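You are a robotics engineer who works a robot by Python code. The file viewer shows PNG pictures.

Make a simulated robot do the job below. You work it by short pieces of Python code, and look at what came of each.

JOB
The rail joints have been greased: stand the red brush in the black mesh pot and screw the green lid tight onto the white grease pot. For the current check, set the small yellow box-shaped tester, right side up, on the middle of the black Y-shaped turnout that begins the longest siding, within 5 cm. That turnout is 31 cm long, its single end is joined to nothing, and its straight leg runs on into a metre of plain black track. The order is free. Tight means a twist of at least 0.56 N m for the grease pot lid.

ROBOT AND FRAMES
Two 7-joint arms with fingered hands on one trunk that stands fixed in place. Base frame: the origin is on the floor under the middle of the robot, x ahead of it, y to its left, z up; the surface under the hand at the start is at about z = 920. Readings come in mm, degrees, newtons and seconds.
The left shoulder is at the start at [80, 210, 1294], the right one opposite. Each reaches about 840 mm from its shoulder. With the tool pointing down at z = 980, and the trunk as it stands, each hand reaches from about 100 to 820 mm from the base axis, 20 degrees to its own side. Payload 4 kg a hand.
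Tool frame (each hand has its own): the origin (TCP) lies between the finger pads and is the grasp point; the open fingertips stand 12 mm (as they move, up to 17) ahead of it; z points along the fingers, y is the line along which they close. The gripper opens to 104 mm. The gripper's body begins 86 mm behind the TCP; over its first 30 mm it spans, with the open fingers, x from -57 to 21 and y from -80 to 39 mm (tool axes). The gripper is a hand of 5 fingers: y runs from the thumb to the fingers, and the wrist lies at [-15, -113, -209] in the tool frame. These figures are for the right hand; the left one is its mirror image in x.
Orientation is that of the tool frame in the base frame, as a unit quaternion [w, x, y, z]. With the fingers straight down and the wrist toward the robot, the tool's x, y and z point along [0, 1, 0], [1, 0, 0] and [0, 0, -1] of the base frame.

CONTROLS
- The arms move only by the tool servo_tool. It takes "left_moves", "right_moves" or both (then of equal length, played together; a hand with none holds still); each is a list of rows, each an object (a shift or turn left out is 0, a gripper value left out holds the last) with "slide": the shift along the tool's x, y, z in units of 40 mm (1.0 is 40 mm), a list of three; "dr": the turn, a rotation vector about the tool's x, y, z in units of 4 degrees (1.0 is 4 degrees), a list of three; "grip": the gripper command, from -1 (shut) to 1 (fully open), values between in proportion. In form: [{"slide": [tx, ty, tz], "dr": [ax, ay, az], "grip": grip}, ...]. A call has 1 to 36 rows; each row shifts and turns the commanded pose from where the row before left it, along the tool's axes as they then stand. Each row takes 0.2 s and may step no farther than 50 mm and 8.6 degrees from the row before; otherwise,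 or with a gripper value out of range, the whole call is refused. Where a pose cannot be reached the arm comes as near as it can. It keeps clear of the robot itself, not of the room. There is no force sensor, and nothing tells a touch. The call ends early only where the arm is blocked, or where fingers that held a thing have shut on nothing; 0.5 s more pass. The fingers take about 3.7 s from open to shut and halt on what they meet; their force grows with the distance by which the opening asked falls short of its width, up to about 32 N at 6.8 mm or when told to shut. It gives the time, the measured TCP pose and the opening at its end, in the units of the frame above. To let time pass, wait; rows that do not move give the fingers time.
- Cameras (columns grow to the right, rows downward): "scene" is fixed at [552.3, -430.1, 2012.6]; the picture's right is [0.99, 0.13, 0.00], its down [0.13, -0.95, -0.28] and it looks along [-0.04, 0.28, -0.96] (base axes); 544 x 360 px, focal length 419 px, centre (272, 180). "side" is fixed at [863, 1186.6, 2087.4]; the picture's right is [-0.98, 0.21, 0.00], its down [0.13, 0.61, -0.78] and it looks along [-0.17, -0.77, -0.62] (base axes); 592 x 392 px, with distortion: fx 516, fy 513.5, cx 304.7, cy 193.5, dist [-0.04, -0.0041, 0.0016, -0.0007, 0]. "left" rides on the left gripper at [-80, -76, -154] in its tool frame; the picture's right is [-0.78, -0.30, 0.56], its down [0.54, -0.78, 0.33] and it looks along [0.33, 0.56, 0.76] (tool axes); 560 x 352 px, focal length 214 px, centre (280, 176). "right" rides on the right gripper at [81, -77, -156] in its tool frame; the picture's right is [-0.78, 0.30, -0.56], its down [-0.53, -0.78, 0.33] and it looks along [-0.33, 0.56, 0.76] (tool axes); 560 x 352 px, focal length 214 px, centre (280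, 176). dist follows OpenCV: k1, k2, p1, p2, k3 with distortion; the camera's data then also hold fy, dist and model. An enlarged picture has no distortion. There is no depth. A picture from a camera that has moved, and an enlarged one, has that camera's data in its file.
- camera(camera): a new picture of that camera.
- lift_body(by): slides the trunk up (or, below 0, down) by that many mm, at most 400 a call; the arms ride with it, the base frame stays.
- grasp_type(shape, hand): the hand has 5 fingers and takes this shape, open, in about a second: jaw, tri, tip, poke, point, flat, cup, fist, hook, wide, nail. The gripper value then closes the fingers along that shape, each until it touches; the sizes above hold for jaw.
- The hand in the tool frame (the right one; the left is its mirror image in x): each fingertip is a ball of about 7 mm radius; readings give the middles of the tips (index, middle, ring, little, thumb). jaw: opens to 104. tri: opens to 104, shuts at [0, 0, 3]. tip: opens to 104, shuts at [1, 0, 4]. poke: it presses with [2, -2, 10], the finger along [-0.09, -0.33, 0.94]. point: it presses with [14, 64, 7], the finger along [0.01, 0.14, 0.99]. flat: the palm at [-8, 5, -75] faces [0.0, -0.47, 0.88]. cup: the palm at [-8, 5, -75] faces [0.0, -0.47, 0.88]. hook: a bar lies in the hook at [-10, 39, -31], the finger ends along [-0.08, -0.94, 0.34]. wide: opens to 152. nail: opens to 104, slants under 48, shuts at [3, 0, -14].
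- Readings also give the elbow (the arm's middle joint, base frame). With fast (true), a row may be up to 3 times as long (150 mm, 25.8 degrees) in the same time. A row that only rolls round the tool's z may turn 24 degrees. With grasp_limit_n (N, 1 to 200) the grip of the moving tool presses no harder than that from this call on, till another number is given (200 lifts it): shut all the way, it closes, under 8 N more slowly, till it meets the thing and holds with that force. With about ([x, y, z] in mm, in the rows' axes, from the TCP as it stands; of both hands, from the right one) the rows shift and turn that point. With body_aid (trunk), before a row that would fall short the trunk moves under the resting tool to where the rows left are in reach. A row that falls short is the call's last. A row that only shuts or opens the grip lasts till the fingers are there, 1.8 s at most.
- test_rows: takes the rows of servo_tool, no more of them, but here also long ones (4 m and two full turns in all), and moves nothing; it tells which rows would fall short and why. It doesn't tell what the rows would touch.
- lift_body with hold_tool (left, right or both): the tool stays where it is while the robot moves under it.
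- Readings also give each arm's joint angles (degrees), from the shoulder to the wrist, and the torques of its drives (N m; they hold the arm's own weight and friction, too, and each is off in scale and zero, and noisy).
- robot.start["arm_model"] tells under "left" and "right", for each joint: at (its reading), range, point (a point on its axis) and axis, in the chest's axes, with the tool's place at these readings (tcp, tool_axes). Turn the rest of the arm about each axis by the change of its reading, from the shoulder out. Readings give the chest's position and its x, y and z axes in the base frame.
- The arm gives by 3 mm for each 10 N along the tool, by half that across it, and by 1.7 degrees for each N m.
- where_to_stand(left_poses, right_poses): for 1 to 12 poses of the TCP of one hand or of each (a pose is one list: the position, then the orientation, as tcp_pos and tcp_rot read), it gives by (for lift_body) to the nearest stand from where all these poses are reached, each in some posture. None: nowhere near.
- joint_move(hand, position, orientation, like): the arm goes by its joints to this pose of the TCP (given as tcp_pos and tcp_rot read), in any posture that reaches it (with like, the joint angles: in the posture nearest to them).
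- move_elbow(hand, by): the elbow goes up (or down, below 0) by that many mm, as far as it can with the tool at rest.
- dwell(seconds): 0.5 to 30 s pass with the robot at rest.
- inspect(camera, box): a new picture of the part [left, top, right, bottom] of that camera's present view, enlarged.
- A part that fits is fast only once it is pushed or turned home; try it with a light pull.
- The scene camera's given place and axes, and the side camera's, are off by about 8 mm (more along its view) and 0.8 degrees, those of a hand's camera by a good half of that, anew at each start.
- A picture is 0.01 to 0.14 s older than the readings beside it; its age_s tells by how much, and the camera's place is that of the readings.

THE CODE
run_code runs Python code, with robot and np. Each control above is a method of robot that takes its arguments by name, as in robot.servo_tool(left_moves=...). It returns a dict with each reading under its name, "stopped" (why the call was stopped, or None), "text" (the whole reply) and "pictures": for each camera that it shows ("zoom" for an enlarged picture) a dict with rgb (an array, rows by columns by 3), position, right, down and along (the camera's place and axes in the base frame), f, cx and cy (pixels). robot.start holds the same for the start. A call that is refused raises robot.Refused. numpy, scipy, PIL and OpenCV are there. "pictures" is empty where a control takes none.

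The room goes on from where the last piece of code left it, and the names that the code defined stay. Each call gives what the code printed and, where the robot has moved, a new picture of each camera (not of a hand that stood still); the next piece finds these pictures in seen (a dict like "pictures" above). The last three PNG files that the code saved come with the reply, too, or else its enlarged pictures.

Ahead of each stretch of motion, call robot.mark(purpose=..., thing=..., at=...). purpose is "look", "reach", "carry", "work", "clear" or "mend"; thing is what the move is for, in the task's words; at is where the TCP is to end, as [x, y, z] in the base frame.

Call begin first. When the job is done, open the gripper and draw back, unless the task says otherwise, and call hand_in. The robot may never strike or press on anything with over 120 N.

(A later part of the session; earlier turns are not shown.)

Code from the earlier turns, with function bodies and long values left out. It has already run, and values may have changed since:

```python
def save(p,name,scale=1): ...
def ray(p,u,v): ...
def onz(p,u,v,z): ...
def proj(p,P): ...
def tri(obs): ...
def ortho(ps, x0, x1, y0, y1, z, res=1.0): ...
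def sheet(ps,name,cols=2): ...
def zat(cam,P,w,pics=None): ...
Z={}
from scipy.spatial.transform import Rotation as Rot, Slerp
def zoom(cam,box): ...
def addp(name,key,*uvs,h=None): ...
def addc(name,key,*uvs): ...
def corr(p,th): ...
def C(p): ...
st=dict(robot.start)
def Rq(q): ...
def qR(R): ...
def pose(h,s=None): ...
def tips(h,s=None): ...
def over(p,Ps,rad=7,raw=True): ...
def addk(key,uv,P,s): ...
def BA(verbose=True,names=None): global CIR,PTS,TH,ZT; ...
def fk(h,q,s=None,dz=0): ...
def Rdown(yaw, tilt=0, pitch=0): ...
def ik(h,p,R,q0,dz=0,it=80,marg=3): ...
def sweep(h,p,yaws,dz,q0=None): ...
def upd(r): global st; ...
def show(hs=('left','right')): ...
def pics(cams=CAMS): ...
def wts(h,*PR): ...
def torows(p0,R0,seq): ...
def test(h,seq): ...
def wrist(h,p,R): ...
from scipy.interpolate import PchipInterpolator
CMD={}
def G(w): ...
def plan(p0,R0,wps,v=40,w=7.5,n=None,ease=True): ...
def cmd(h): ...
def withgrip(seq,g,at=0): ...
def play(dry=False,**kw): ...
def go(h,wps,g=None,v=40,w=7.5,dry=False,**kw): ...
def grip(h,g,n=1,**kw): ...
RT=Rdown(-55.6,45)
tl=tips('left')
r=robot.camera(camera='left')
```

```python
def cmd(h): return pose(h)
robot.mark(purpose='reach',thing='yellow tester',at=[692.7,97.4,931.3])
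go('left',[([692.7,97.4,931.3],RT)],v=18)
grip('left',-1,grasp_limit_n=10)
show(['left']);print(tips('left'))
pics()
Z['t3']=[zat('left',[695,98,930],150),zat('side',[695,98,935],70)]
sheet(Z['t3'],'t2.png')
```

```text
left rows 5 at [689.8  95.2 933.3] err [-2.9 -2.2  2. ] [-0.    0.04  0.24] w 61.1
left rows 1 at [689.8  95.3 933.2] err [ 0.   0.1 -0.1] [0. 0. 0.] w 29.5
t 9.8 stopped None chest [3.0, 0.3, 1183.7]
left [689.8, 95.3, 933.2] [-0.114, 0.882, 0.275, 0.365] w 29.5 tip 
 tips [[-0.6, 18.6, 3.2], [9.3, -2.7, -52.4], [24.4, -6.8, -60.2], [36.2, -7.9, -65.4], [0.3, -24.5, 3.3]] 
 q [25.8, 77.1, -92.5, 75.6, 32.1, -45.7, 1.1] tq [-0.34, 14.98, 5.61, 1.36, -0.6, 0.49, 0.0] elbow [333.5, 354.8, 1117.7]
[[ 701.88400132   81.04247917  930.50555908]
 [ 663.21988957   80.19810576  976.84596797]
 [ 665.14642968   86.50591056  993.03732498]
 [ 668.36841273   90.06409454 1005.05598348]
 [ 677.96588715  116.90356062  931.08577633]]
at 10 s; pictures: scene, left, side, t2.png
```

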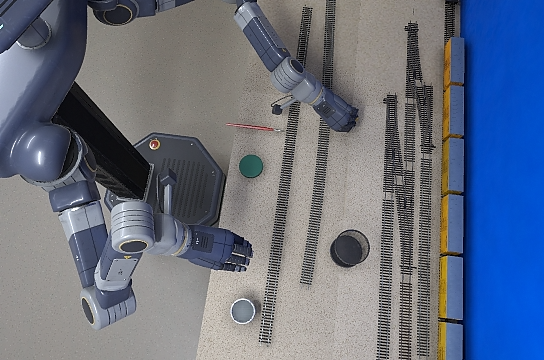

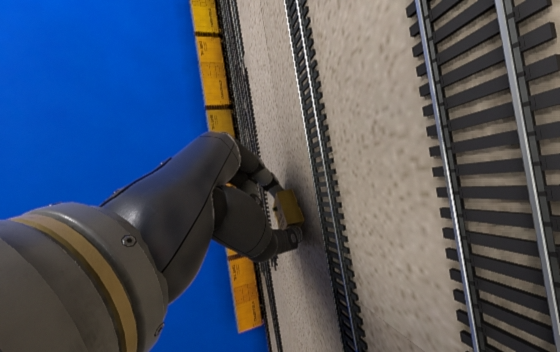

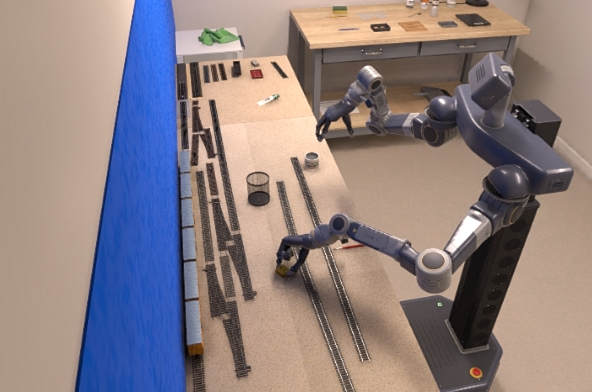

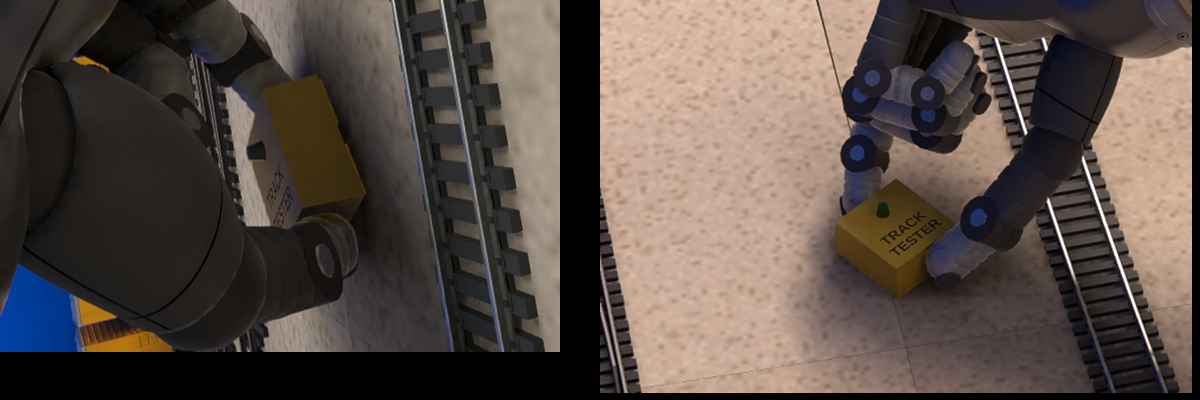

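```python
robot.mark(purpose='carry',thing='yellow tester',at=[810,36.5,937.5])
RT2=Rdown(-62,45)
go('left',[([693,94,957],RT),([790,46,965],RT2),([810,36.5,948],RT2)],v=28)
show(['left']);print(fk('left',st['left_joint angles'])[0])
pics()
Z['t4']=[zat('left',[815,40,935],150),zat('side',[815,40,935],70),zat('scene',[815,40,935],70),zat('right',[815,40,935],70)]
sheet(Z['t4'],'t2.png')
```

```text
left rows 8 at [807.4  39.4 947.3] err [-2.6  2.9 -0.7] [ 0.22 -0.26 -0.26] w 29.5
t 12.5 stopped None chest [1.8, -1.7, 1183.8]
left [807.4, 39.4, 947.3] [-0.093, 0.896, 0.221, 0.374] w 29.5 tip 
 tips [[-0.6, 18.6, 3.2], [8.4, -1.4, -58.3], [24.5, -5.3, -65.0], [37.5, -5.5, -70.9], [0.3, -24.5, 3.3]] 
 q [1.2, 80.9, -85.4, 29.6, 65.3, -29.8, -39.6] tq [0.5, 18.89, 2.9, 1.38, -0.1, 0.89, 0.0] elbow [377.5, 233.5, 1135.6]
[802.53382542  39.87870969 950.37459136]
at 13 s; pictures: scene, left, side, t2.png
```

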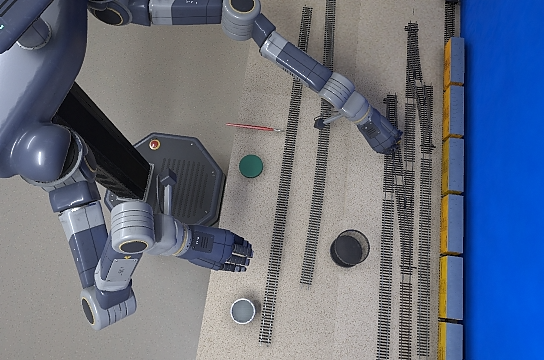

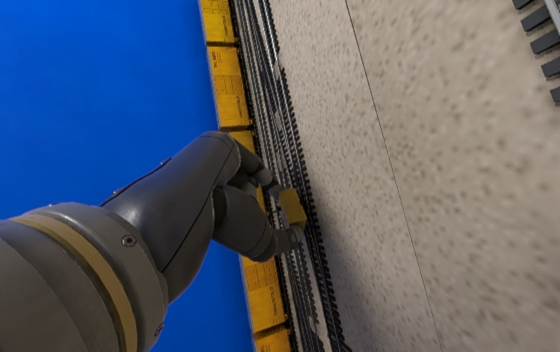

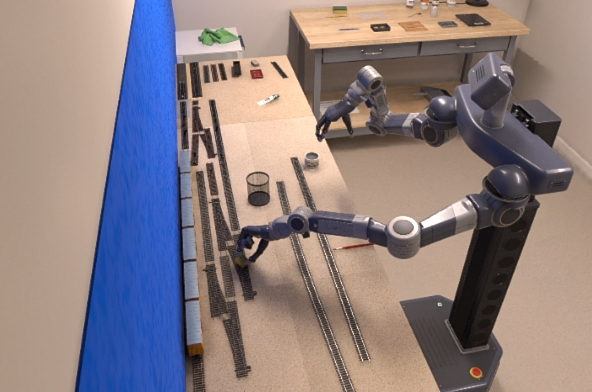

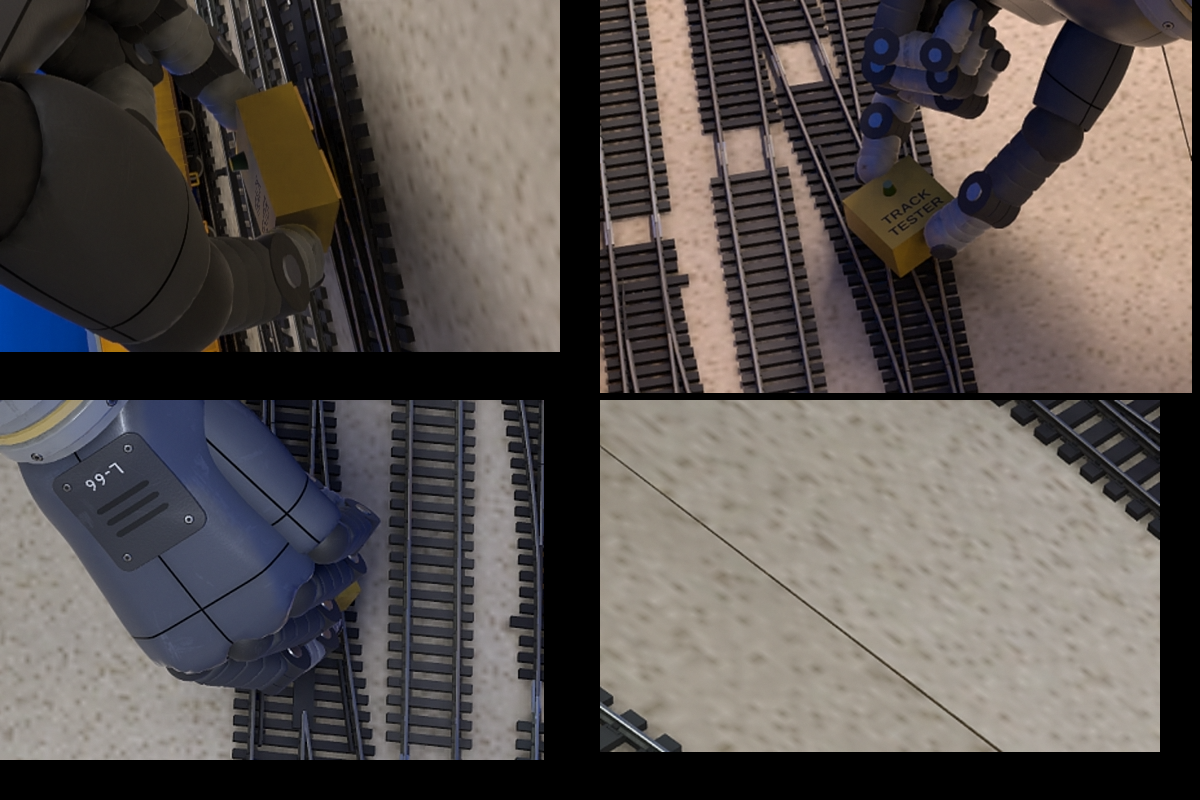

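```python
def T(key,*uvs):
    ob=[]
    for u,v in uvs:
        i=int(u//600)+2*int(v//400); ob.append((C(Z[key][i]),u%600,v%400))
    X,e=tri(ob); return X.round(1),e
print('TL',T('t4',(843,200),(361,593)))
print('TR',T('t4',(237,101),(907,157)))
print('BR',T('t4',(277,215),(961,203)))
print('BLlow',T('t4',(330,251),(900,277)))
for uv in ((243,200),(307,157),(295,246)): print(onz(C(Z['t4'][1]),*uv,947))
```

```text
TL (array([832.2,  36.2, 942.4]), [0.0, 0.0])
TR (array([806.6,  23.1, 945.8]), [0.7, 0.7])
BR (array([790. ,  51.1, 946.4]), [0.5, 0.5])
BLlow (array([815. ,  65. , 926.3]), [1.1, 1.1])
[832.32041827  40.82233862 947.        ]
[806.79080397  23.34545264 947.        ]
[816.31254088  67.87439736 947.        ]
at 13 s; pictures: none, as the robot has not moved
```

```python
p,R=pose('left'); tgt=p+[3.5,-5,-9]
robot.mark(purpose='carry',thing='yellow tester',at=list(tgt))
go('left',[(tgt,R)],v=6)
robot.mark(purpose='clear',thing='yellow tester',at=list(tgt))
grip('left',G(60))
show(['left'])
pics()
Z['t5']=[zat('left',[815,40,935],150),zat('side',[815,40,935],70)]
sheet(Z['t5'],'t2.png')
```

```text
left rows 2 at [810.9  35.2 942.1] err [0.  0.8 3.8] [0.03 0.12 0.16] w 29.4
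left rows 1 at [812.5  33.8 939.7] err [ 1.6 -1.4 -2.4] [-0.21 -0.05 -0.09] w 59.7
t 15.1 stopped None chest [1.8, -1.8, 1183.8]
left [812.5, 33.8, 939.7] [-0.092, 0.896, 0.222, 0.373] w 59.7 tip 
 tips [[0.5, 37.4, 4.2], [9.6, -4.3, -46.5], [24.9, -7.4, -56.1], [36.0, -6.7, -63.4], [0.0, -37.9, 2.6]] 
 q [-1.5, 80.2, -84.3, 25.1, 67.1, -28.6, -42.9] tq [-0.18, 19.54, 2.48, 1.67, -0.08, 0.96, 0.0] elbow [376.2, 221.6, 1130.4]
at 15 s; pictures: scene, left, side, t2.png
```

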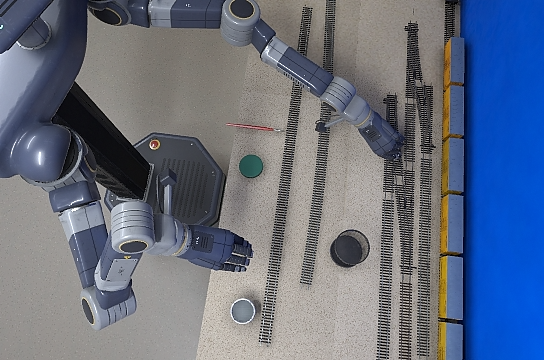

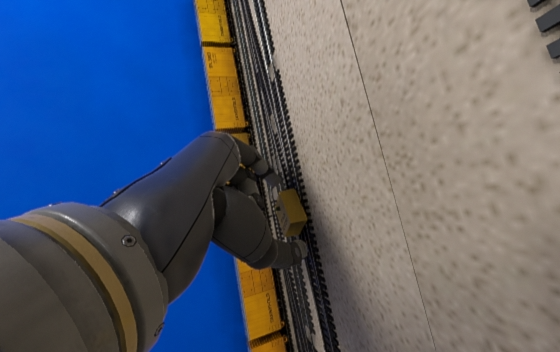

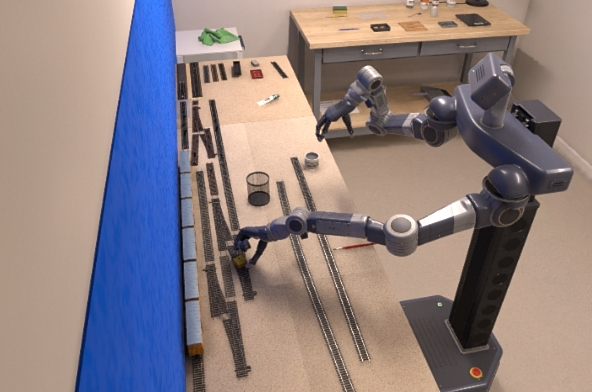

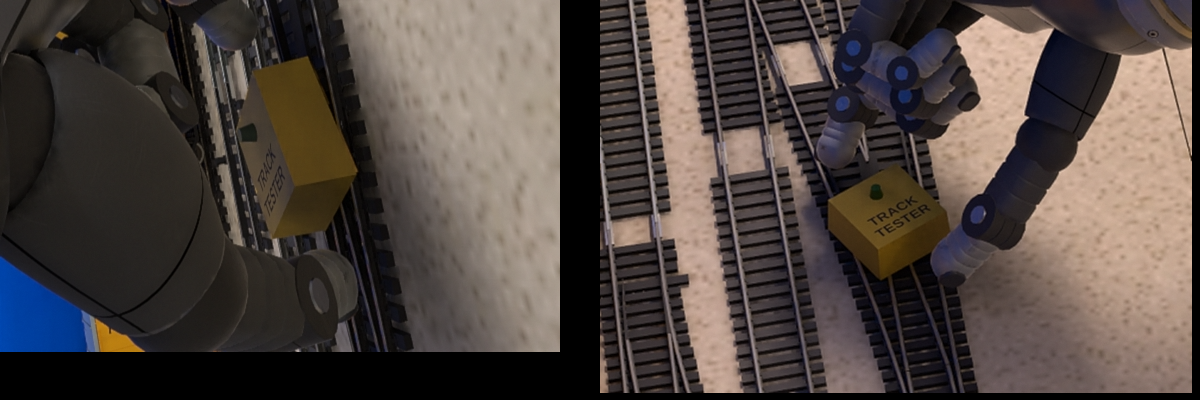

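```python
def pad(s,n,front=False,h=None):
    if front: p,R=cmd(h); return [(p,R,None)]*(n-len(s))+list(s)
    return list(s)+[(s[-1][0],s[-1][1],None)]*(n-len(s))
p,R=pose('left')
LP=([575,215,1080],Rdown(0,-25))
sL=plan(p,R,[(p+[-12,0,42],R),LP])
RB=Rdown(90)
sR=plan(*pose('right'),[([468,0,1020],Rdown(78)),([471,35,960],RB)])
n=max(len(sL),len(sR));print(len(sL),len(sR))
play(dry=True,left=pad(sL,n),right=pad(sR,n))
q=st['left_joint angles']
for a,b,_ in sL: q,e=ik('left',a,b,q)
print(q.round(),e,fk('left',q)[2][[3,5]].round())
```

```text
16 15
rows [16, 16] every row is in reach
left fingertips at the last pose, as now bent (base frame): [[612.0, 213.0, 1076.0], [571.0, 243.0, 1118.0], [568.0, 261.0, 1119.0], [568.0, 274.0, 1121.0], [537.0, 214.0, 1077.0]]
right fingertips at the last pose, as now bent (base frame): [[462.0, 94.0, 957.0], [479.0, 95.0, 956.0], [496.0, 95.0, 960.0], [511.0, 93.0, 979.0], [469.0, -23.0, 958.0]]
[ 55.  82. -65.  88.  81. -71.  37.] 0.22352090229279162 [[ 232.  463. 1136.]
 [ 461.  317. 1263.]]
at 15 s; pictures: scene, side
```

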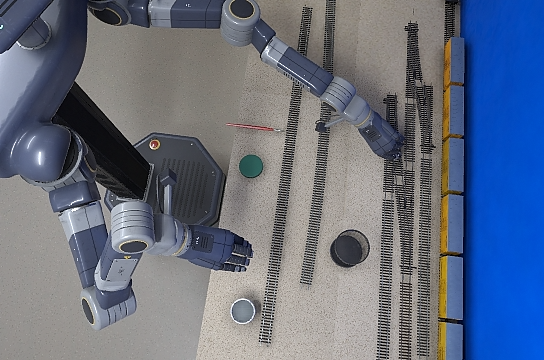

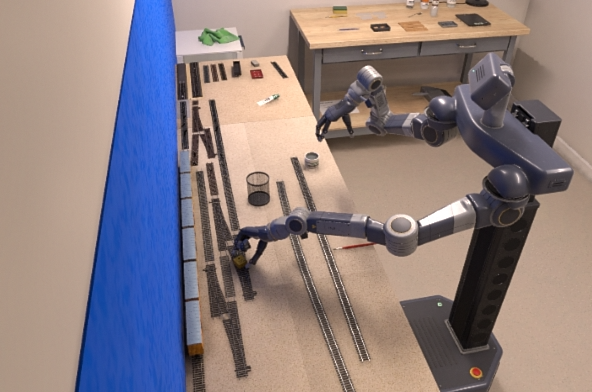

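```python
p,R=pose('left')
LP=([690,215,1015],Rdown(-45,20))
robot.mark(purpose='clear',thing='yellow tester',at=LP[0])
go('left',[(p+[-12,0,42],R),LP])
robot.mark(purpose='reach',thing='red brush',at=[471,35,915])
upd(robot.grasp_type(shape='nail',hand='right'))
go('right',[([468,5,1005],Rdown(80)),([471,35,945],RB)],g=G(24))
show(['right']);print(tips('right'),fk('right',st['right_joint angles'])[0])
pics()
Z['b2']=[zat('right',[470,35,925],170),zat('right',[370,35,925],200),zat('side',[460,35,935],70),zat('left',[460,35,935],120)]
sheet(Z['b2'],'b2.png')
Z['t6']=[zat('scene',[815,40,935],170),zat('side',[815,40,935],60)]
sheet(Z['t6'],'t2.png')
```

```text
left rows 10 at [ 690.3  216.1 1013.7] err [ 0.3  1.1 -1.3] [-0.14  0.02 -0.27] w 59.8
right rows 15 at [470.   35.9 945.7] err [-1.   0.9  0.7] [0.   0.   0.23] w 25.0
t 22.9 stopped None chest [4.5, 1.2, 1182.5]
right [470.0, 35.9, 945.7] [0.0, -0.002, 1.0, 0.0] w 25.0 nail 
 tips [[1.5, 18.6, -13.5], [-9.5, -4.0, -46.6], [-25.3, -8.0, -56.7], [-35.4, -8.7, -62.2], [2.3, -20.3, -14.9]] 
 q [19.1, 66.1, -66.6, 82.8, 83.1, -77.5, -35.1] tq [-0.1, 11.48, 6.77, 3.44, 0.56, 0.76, -0.06] elbow [327.9, -315.5, 1055.0]
[[ 468.4256123    54.49385122  959.2       ]
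 [ 479.51592394   31.93803185  992.3       ]
 [ 495.33179747   28.00126359 1002.4       ]
 [ 505.43451666   27.34166903 1007.9       ]
 [ 467.78121808   15.59096244  960.6       ]] [467.32278699  38.39087096 945.93127141]
at 23 s; pictures: scene, right, left, side, b2.png, t2.png
```

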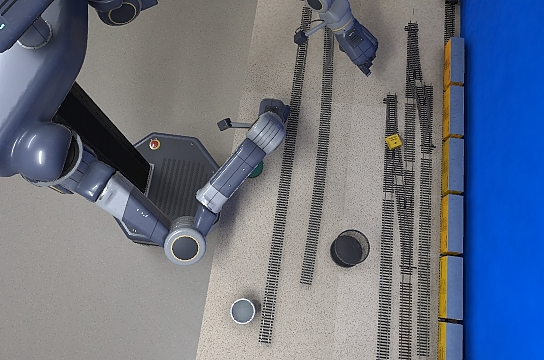

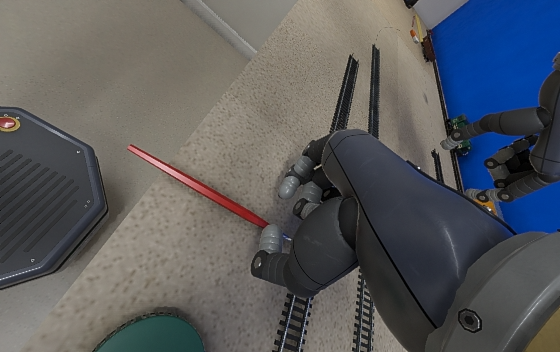

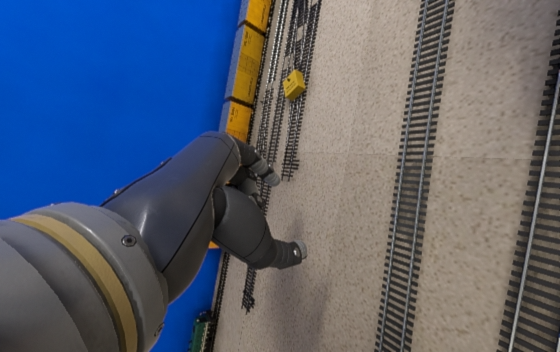

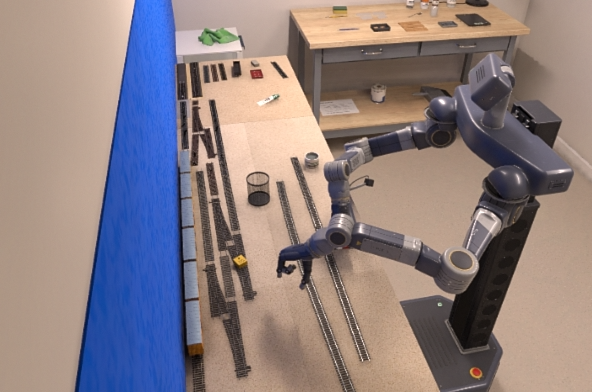

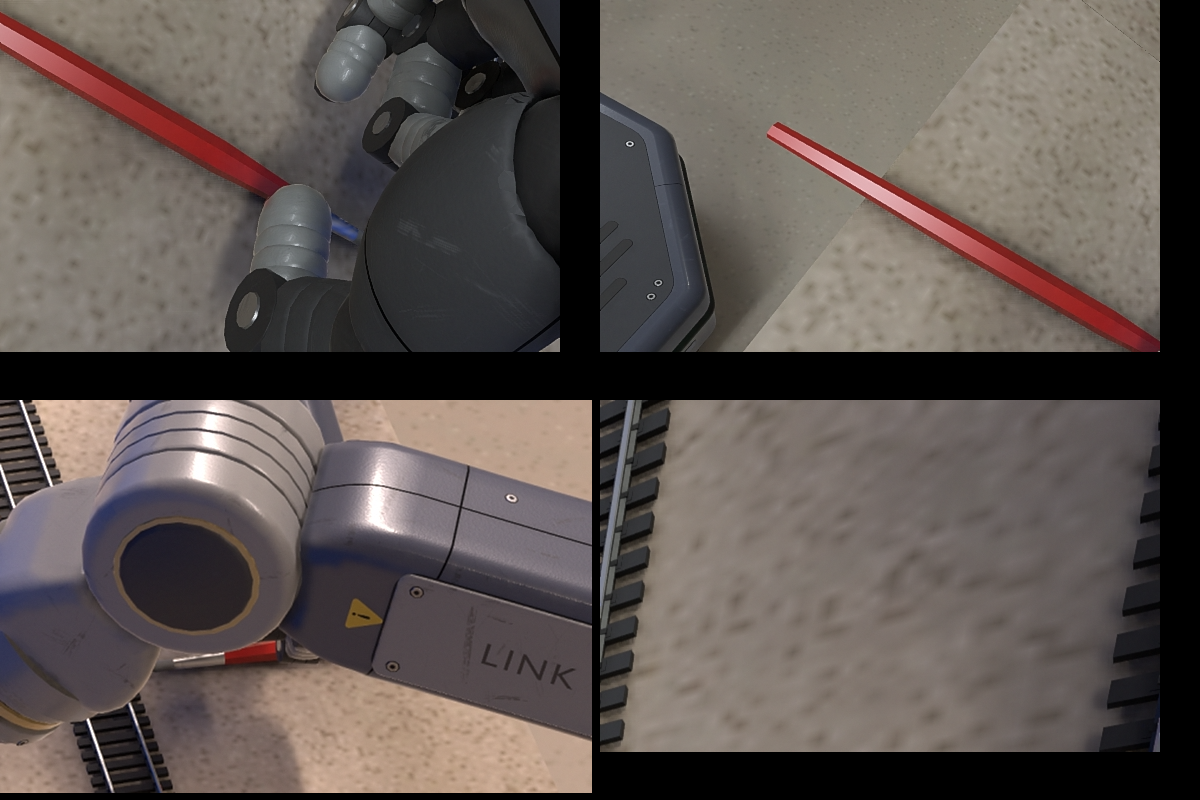

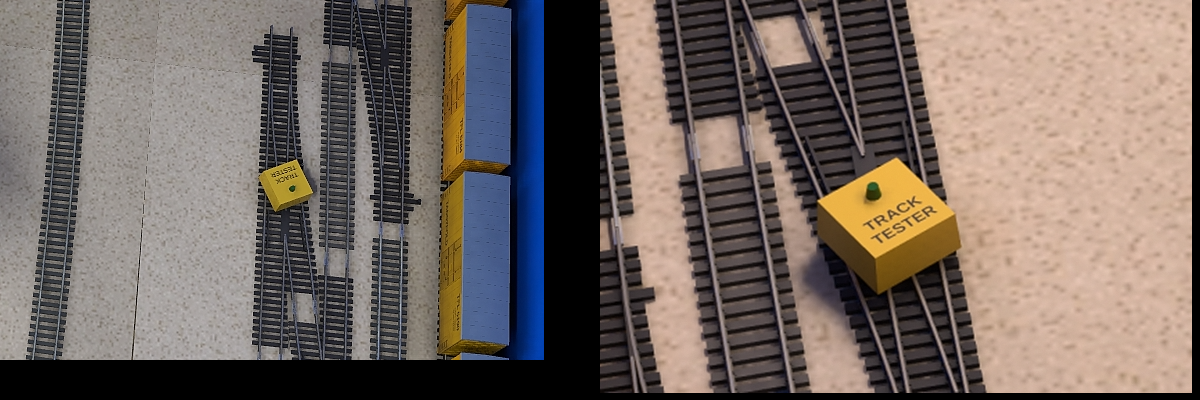

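```python
print('tester',[T('t6',a,b) for a,b in (((297,160),(876,258)),((264,172),(956,211)),((280,203),(897,157)),((313,190),(817,203)))])
q0,q1=C(Z['b2'][0]),C(Z['b2'][1])
for q,uv in ((q0,(0,28)),(q0,(140,111)),(q0,(220,156)),(q0,(350,232)),(q1,(171,129)),(q1,(400,255))): print(onz(q,*uv,922.5).round(1))
tr=tips('right')
print(onz(q0,340,77,tr[0][2]),onz(q0,297,218,tr[4][2]),tr[[0,4]])
sheet([over(Z['b2'][0],tr[[0,4]],raw=False)],'a.png',1)
```

```text
tester [(array([822.1,  59.9, 938.4]), [0.2, 0.2]), (array([795. ,  45. , 938.9]), [0.1, 0.1]), (array([810.2,  18.2, 939.7]), [0.4, 0.4]), (array([837.2,  33.6, 939.7]), [0.4, 0.4])]
[391.8  35.7 922.5]
[430.8  35.4 922.5]
[455.7  35.7 922.5]
[501.8  35.7 922.5]
[350.5  35.  922.5]
[416.1  36.9 922.5]
[463.05777738  54.25294915 959.2       ] [463.87272945  16.93164562 960.6       ] [[468.4256123   54.49385122 959.2       ]
 [467.78121808  15.59096244 960.6       ]]
at 23 s; pictures: a.png
```

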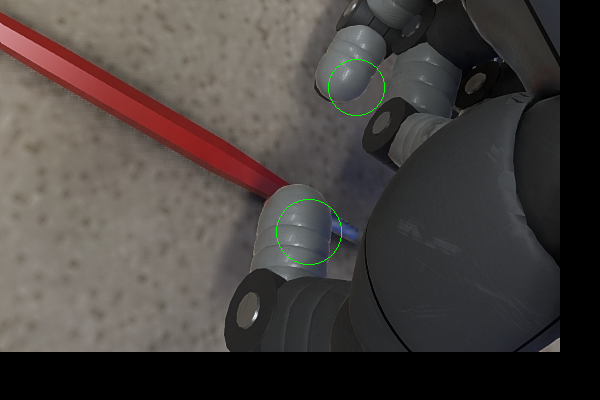

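```python
robot.mark(purpose='reach',thing='red brush',at=[471.5,35.9,911.3])
tq0=np.array(st['right_joint torques'])
go('right',[([471.5,35.9,911.3],RB)],v=12)
show(['right']);print(tips('right')[[0,4]],fk('right',st['right_joint angles'])[0],np.array(st['right_joint torques'])-tq0)
pics()
Z['b3']=[zat('right',[470,35,925],130),zat('side',[470,35,925],50)]
sheet(Z['b3'],'b2.png')
```

```text
right rows 5 at [471.5  35.2 912.4] err [ 0.  -0.7  1.1] [ 0.11 -0.    0.11] w 25.5
t 24.2 stopped None chest [4.3, 1.2, 1182.7]
right [471.5, 35.2, 912.4] [0.0, -0.001, 1.0, 0.001] w 25.5 nail 
 tips [[1.8, 19.4, -15.5], [-9.5, -4.0, -46.6], [-25.3, -8.0, -56.7], [-35.4, -8.7, -62.2], [2.3, -20.3, -14.9]] 
 q [19.9, 62.1, -68.3, 81.7, 80.6, -75.0, -38.1] tq [-0.69, 10.26, 4.42, 2.79, 0.28, 0.27, -0.14] elbow [319.5, -317.9, 1035.7]
[[469.66123468  54.56532247 927.93876532]
 [469.24063432  14.86568127 927.25936568]] [469.38304802  36.5429358  913.62326655] [-0.59 -1.22 -2.35 -0.65 -0.28 -0.49 -0.08]
at 24 s; pictures: scene, right, side, b2.png
```

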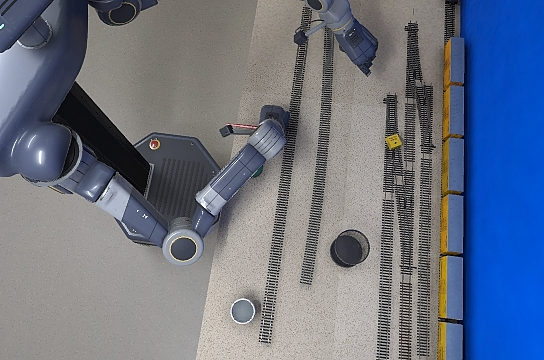

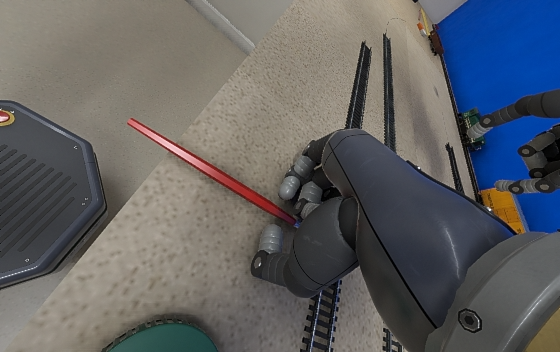

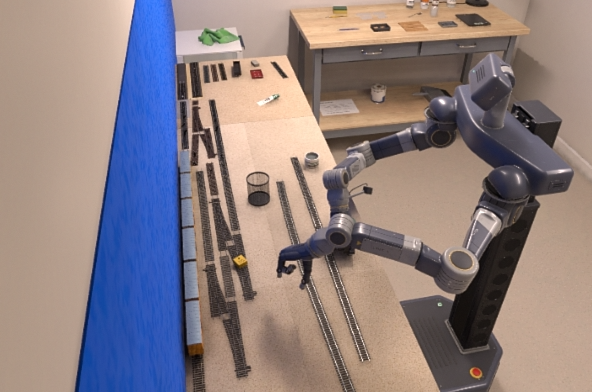

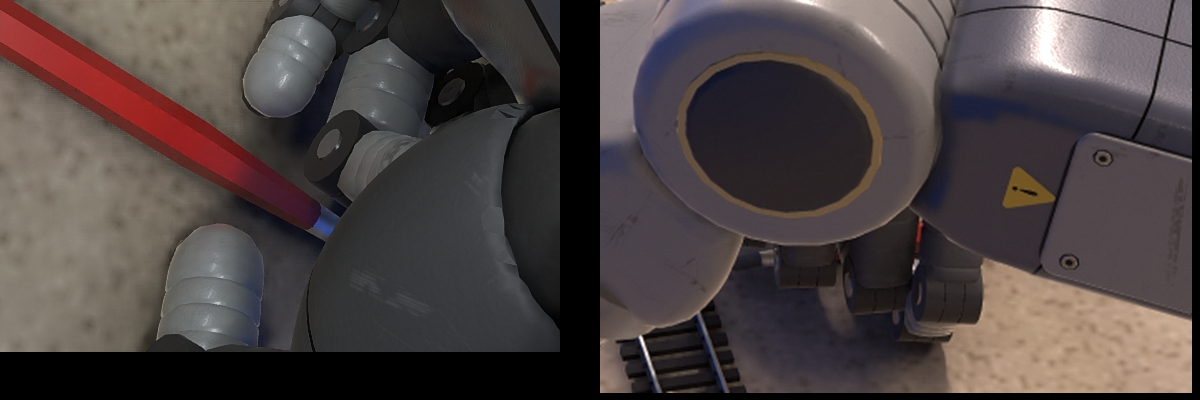

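```python
def jac(h):
    p,R,P,A=fk(h,st[h+'_joint angles']); return np.vstack([np.cross(A,(p-P)/1000).T,A.T])
J=jac('right');print('torque per N up',-J[2].round(3))
Z['b4']=[zat('right',PTS['bend'],60),zat('right',PTS['bfer'],60),zat('side',[469,50,922],25)]
sheet([over(p,[PTS['bend'],PTS['bfer']],2.5,raw=False) for p in Z['b4'][:2]]+[over(Z['b4'][2],tips('right')[[0]],raw=False)],'b2.png')
```

```text
torque per N up [-0.    -0.282 -0.32  -0.173 -0.079 -0.083 -0.009]
at 24 s; pictures: b2.png
```

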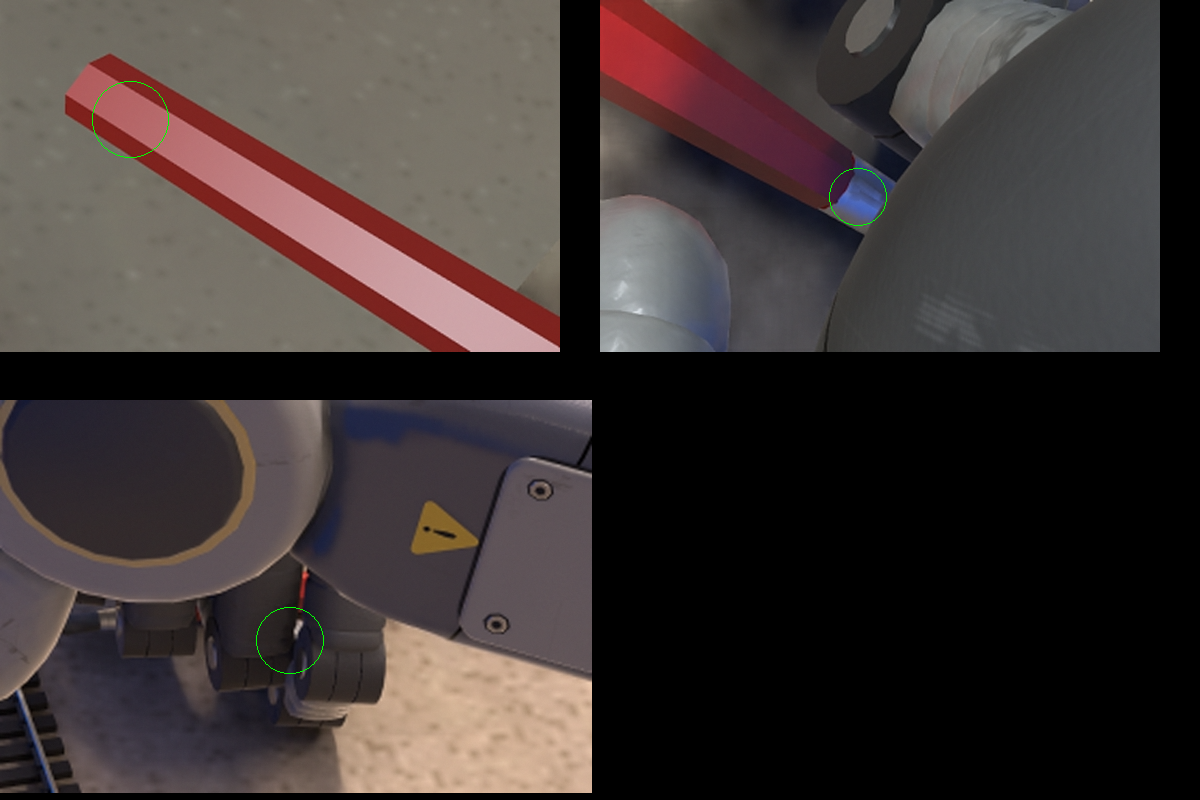

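```python
grip('right',-1,grasp_limit_n=5)
print(st['right_fingertips'])
p,R=pose('right')
robot.mark(purpose='carry',thing='red brush',at=[730,-285,1030])
if 3<st['right_width']<13:
    play(right=[(p+[0,0,8*i],R,None) for i in range(1,6)])
show(['right'])
pics()
Z['b5']=[zat('right',tips('right')[0],200),zat('side',[440,35,960],80)]
sheet(Z['b5'],'b2.png')
```

```text
right rows 1 at [471.1  36.3 911.5] err [-0.4  1.1 -0.9] [ 0.    0.   -0.11] w 5.0
[[3.7, 6.9, -14.5], [-8.9, -4.2, -51.4], [-24.8, -6.8, -59.6], [-35.8, -6.9, -65.4], [3.1, -11.7, -15.7]]
right rows 5 at [468.7  34.5 949.7] err [-2.4 -1.8 -1.8] [-0.11  0.11  0.11] w 3.8
t 27.5 stopped None chest [4.5, -0.2, 1184.4]
right [468.7, 34.5, 949.7] [-0.001, -0.001, 1.0, 0.0] w 3.8 nail 
 tips [[3.8, 7.3, -14.8], [-8.0, -3.2, -56.4], [-24.7, -5.1, -63.6], [-36.5, -5.1, -69.0], [2.8, -10.3, -16.3]] 
 q [19.3, 66.5, -66.3, 83.0, 83.4, -78.0, -34.9] tq [-1.22, 11.74, 6.9, 2.64, 0.41, 0.86, -0.07] elbow [330.4, -315.8, 1057.1]
at 28 s; pictures: scene, right, side, b2.png
```

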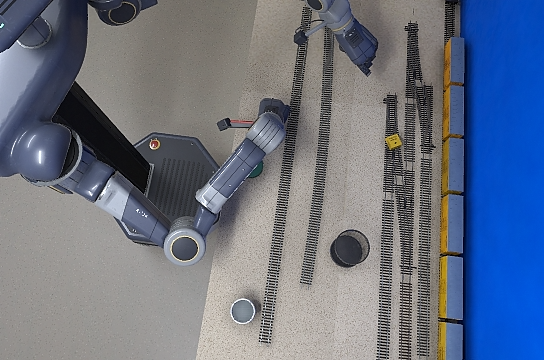

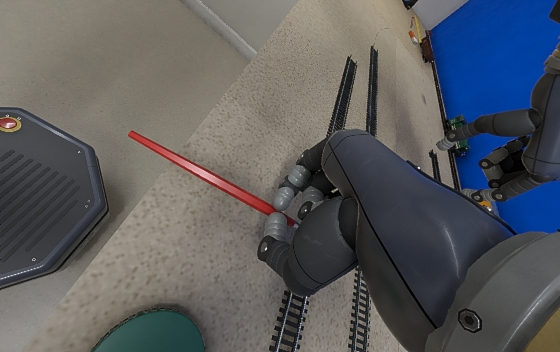

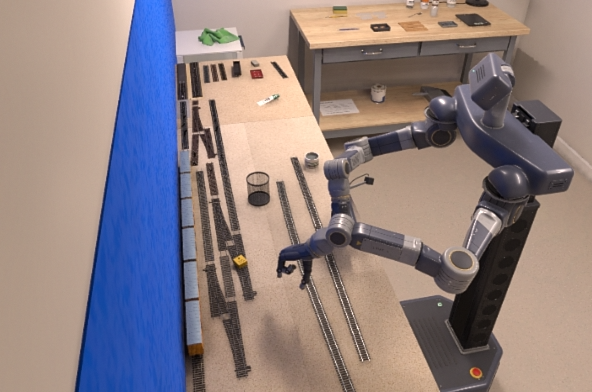

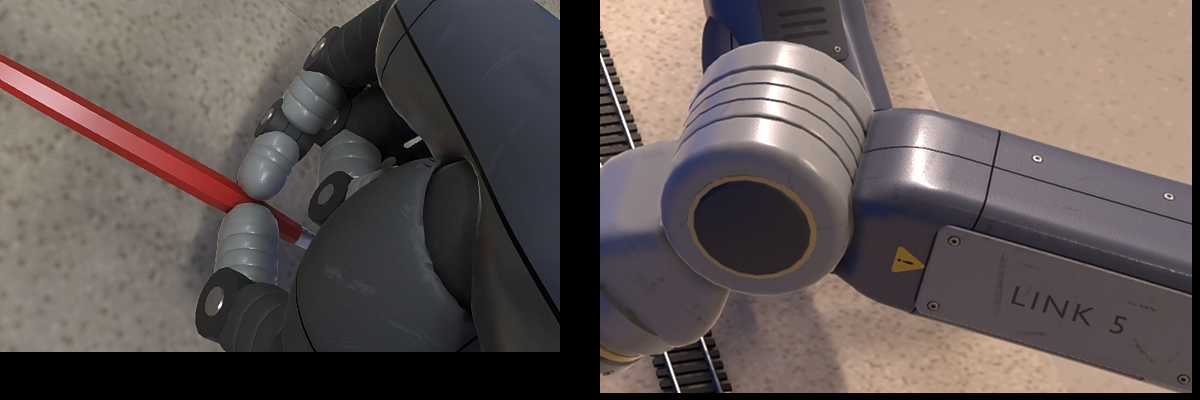

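```python
Z['b6']=[zoom('right',[90,108,170,158]),zat('scene',[400,35,950],70),zoom('right',[245,185,325,235]),zat('side',[380,35,950],70)]
sheet(Z['b6'],'b2.png')
```

```text
at 28 s; pictures: b2.png
```

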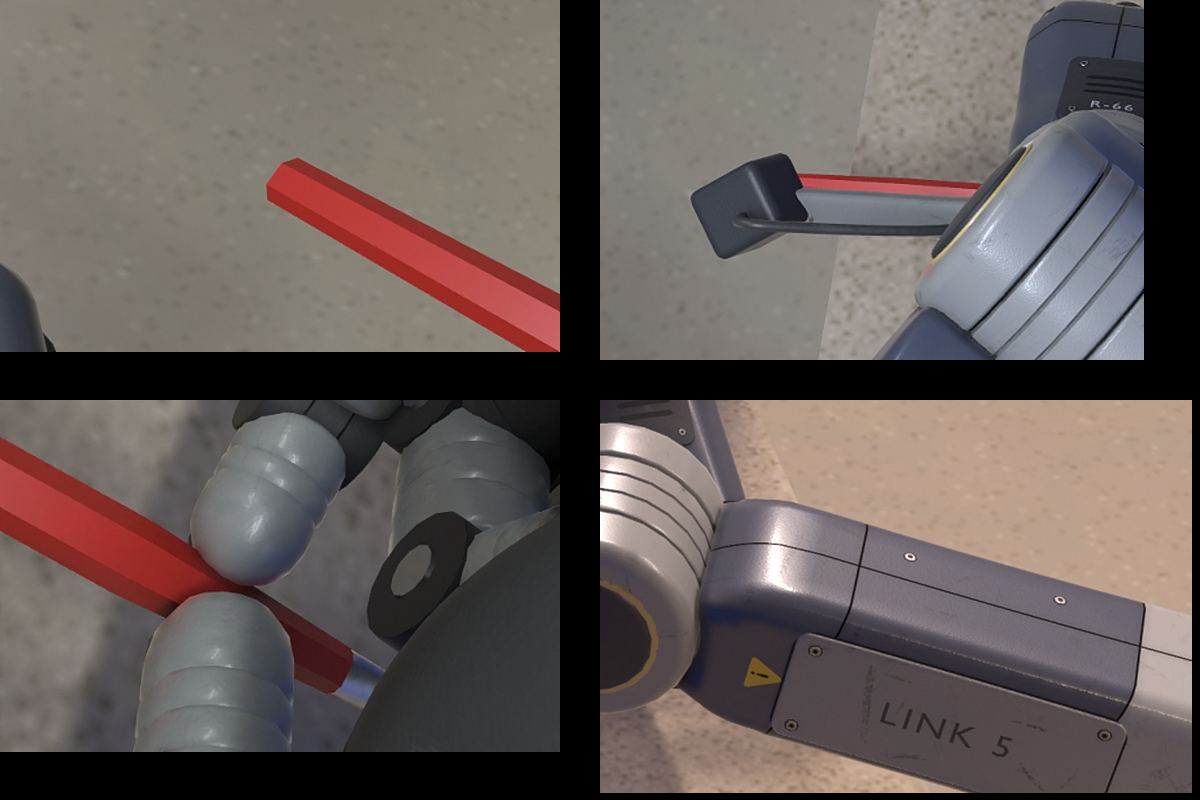

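```python
def plane(p,a,b):
    o,d1=ray(C(p),*a);_,d2=ray(C(p),*b);n=np.cross(d1,d2);return o,n/np.linalg.norm(n)
p,R=pose('right')
o,n=plane(Z['b6'][1],(200,182),(378,194))
for pic,uv in ((Z['b6'][0],(281,179)),(Z['b6'][2],(345,272))):
    oo,d=ray(C(pic),*uv); X=oo+d*((o-oo)@n)/(d@n); print(X.round(1),(R.T@(X-p)).round(1))
    for y in (34,36,38): print('  y',y,(oo+d*(y-oo[1])/d[1]).round(1))
```

```text
[354.1  28.3 957.3] [114.6  -5.9  -7.4]
  y 34 [350.6  34.  944.9]
  y 36 [349.3  36.  940.5]
  y 38 [348.1  38.  936.1]
[506.9  53.4 921.2] [-38.3  18.8  28.4]
  y 34 [482.2  34.  959.7]
  y 36 [484.8  36.  955.7]
  y 38 [487.3  38.  951.7]
at 28 s; pictures: none, as the robot has not moved
```

```python
RM=Rdown(70,-70)
mc=CIR['mesh'][:2]; fw=np.array([np.cos(np.radians(-20)),np.sin(np.radians(-20)),0])
endT=np.array([118,-1,2.])
E=np.array([*mc,1042.])-5*fw
pM=E-RM@endT; print(pM)
s=plan(*pose('right'),[([560,-70,1055],Rdown(83,-38)),([670,-200,1138],Rdown(74,-62)),(pM,RM)],v=28,w=5)
print(np.array([a+b@endT for a,b,_ in s]).round())
robot.mark(purpose='carry',thing='red brush',at=[735,-281,1027])
play(right=s)
show(['right'])
pics()
Z['m2']=[zat('right',E,200),zat('side',E+[0,0,30],130),zat('scene',E,110),zat('left',E+[0,0,30],150)]
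sheet(Z['m2'],'m2.png')
```

```text
[ 745.19985379 -283.90962632 1153.56776954]
[[ 354.   30.  949.]
 [ 361.   24.  952.]
 [ 372.   15.  956.]
 [ 385.    4.  960.]
 [ 400.   -8.  964.]
 [ 416.  -20.  968.]
 [ 433.  -33.  972.]
 [ 451.  -47.  976.]
 [ 470.  -61.  981.]
 [ 489.  -76.  989.]
 [ 509.  -93.  998.]
 [ 530. -111. 1007.]
 [ 552. -130. 1016.]
 [ 575. -150. 1024.]
 [ 598. -169. 1030.]
 [ 621. -189. 1033.]
 [ 642. -209. 1037.]
 [ 664. -230. 1040.]
 [ 686. -251. 1042.]
 [ 701. -265. 1042.]
 [ 709. -272. 1042.]]
right rows 21 at [ 743.7 -286.5 1154.2] err [-1.5 -2.6  0.6] [-0.3  -0.17 -0.3 ] w 2.2
t 32.2 stopped None chest [3.7, -0.3, 1184.6]
right [743.7, -286.5, 1154.2] [0.566, 0.143, 0.805, -0.103] w 2.2 nail 
 tips [[3.8, 7.3, -14.8], [-8.0, -3.2, -56.4], [-24.7, -5.1, -63.6], [-36.5, -5.1, -69.0], [2.6, -9.5, -15.0]] 
 q [44.0, 75.4, -55.1, 72.5, 64.4, -42.6, -79.4] tq [-0.33, 13.33, 6.66, 3.3, 0.0, 1.68, -0.04] elbow [274.1, -421.8, 1098.0]
at 32 s; pictures: scene, right, side, m2.png
```

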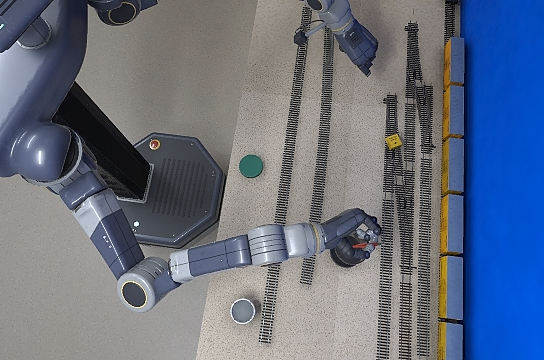

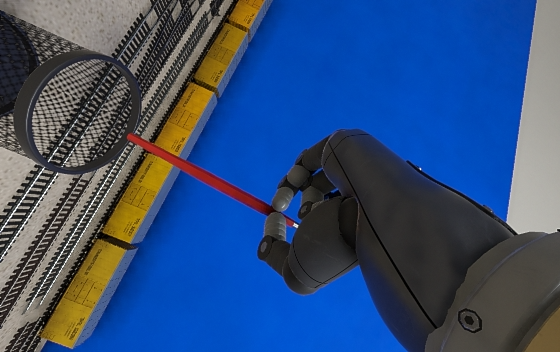

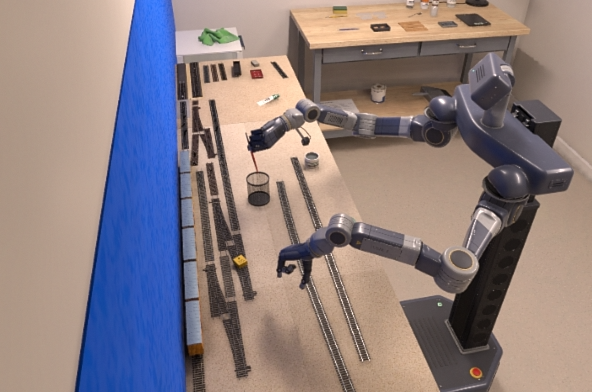

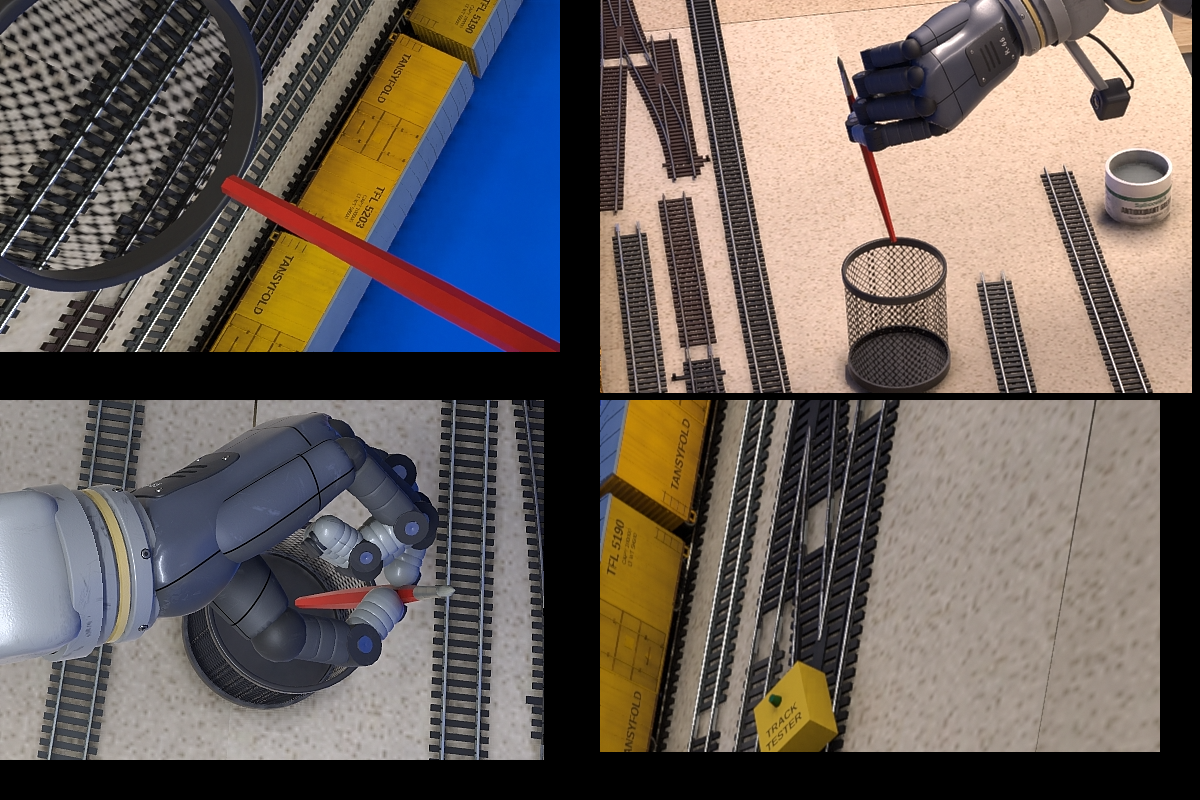

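```python
e,er=T('m2',(227,185),(893,241),(297,603)); tp=T('m2',(839,56),(452,592)); print(e,er,tp)
p,R=pose('right'); print(R.T@(e-p))
tgt=p+(np.array([*mc,924.])-16*fw-e); print(tgt)
assert np.linalg.norm(e[:2]-mc)<15 and tgt[2]>1028
robot.mark(purpose='carry',thing='red brush',at=list(tgt))
go('right',[(tgt,R)],v=22)
show(['right'])
pics()
Z['m3']=[zat('side',[713,-273,1000],110),zat('scene',[713,-273,1000],90)]
sheet(Z['m3'],'m2.png')
```

```text
[ 712.5 -276.4 1039.6] [1.3, 0.9, 1.3] (array([ 743.1, -288.5, 1200.8]), [0.2, 0.2])
[118.93697464  -0.90138618   7.86088836]
[ 729.56279029 -278.02650712 1038.6       ]
right rows 8 at [ 730.9 -275.5 1038.9] err [1.3 2.5 0.3] [0. 0. 0.] w 2.2
t 35.0 stopped None chest [3.5, -0.3, 1184.1]
right [730.9, -275.5, 1038.9] [0.566, 0.143, 0.805, -0.103] w 2.2 nail 
 tips [[3.8, 7.3, -14.8], [-8.0, -3.2, -56.4], [-24.7, -5.1, -63.6], [-36.5, -5.1, -69.0], [2.6, -9.5, -15.0]] 
 q [47.0, 60.4, -61.4, 76.8, 56.6, -32.8, -81.5] tq [-0.7, 12.68, 6.64, 4.25, -0.02, 1.77, -0.01] elbow [243.7, -409.7, 1028.9]
at 35 s; pictures: scene, right, side, m2.png
```

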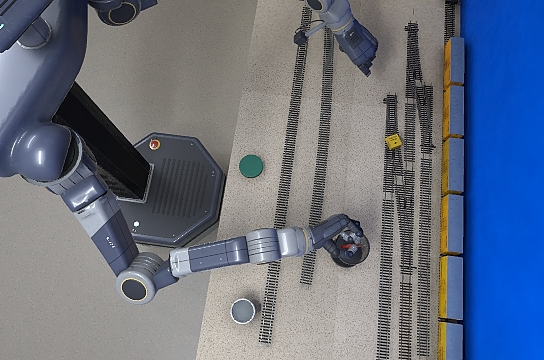

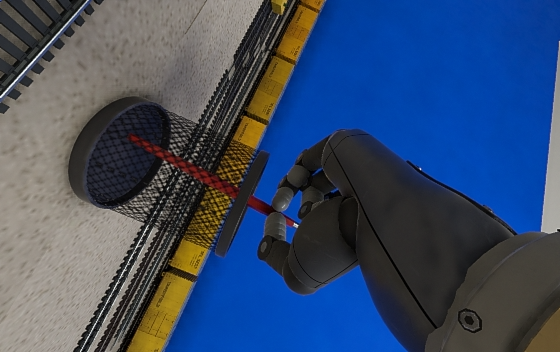

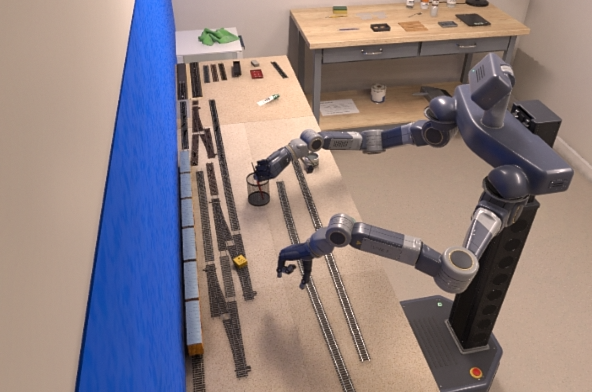

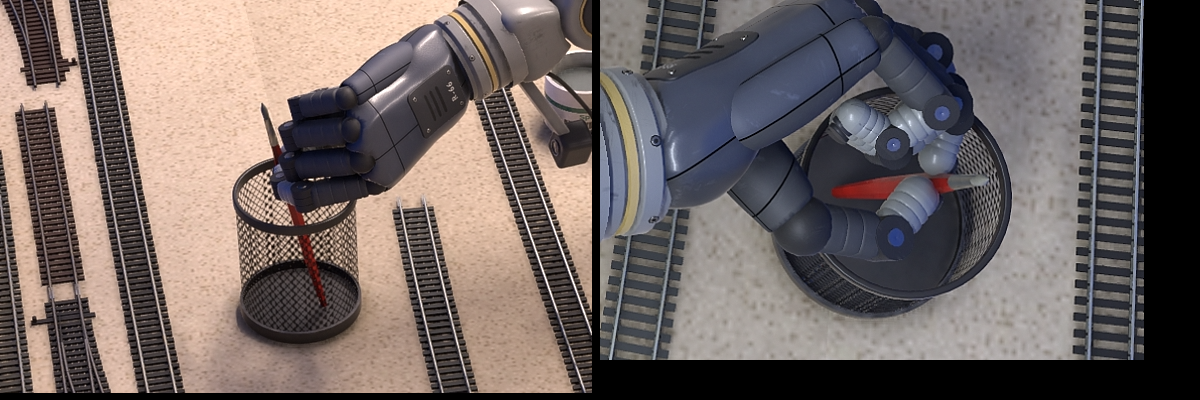

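```python
robot.mark(purpose='clear',thing='red brush',at=[670,-250,1065])
grip('right',G(40))
pics()
Z['m4']=[zat('side',[713,-273,1000],110),zat('scene',[713,-273,1000],90)]
sheet(Z['m4'],'m2.png')
base=[([670,-250,1065],RM),([440,-80,970],Rdown(90)),([440,-80,931],Rdown(90)),([440,-80,990],Rdown(90))]
for y0 in (90,100,110,120,130):
    print(y0,test('right',base+[([478,-451,990],Rdown(y0))]+[([478,-451,963],Rdown(y)) for y in range(y0,-201,-15)]).split('\n')[0][:900])
```

```text
right rows 1 at [ 731.  -275.4 1038.8] err [ 0.1  0.1 -0.1] [-0.04  0.17  0.1 ] w 41.0
90 right hand would fall short: row 25 (row 25: joint 3, 6, 7 at its end (1 is at the shoulder); short by 2.0 mm and 4.0 degrees; another posture of the arm reaches the last pose; with body_aid the robot looks for a place from which the rows are in reach)
100 right hand would fall short: row 26 (row 26: joint 3, 6, 7 at its end (1 is at the shoulder); short by 2.0 mm and 9.0 degrees; another posture of the arm reaches the last pose; with body_aid the robot looks for a place from which the rows are in reach)
110 every row is in reach
120 right hand would fall short: row 13 (row 13: the arm would meet the robot's body; short by 1.0 mm and 7.0 degrees; another posture of the arm reaches the last pose; with body_aid the robot looks for a place from which the rows are in reach)
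130 right hand would fall short: row 13 (row 13: the arm would meet the robot's body; short by 0.0 mm and 3.0 degrees; another posture of the arm reaches the last pose; with body_aid the robot looks for a place from which the rows are in reach)
at 37 s; pictures: scene, right, side, m2.png
```

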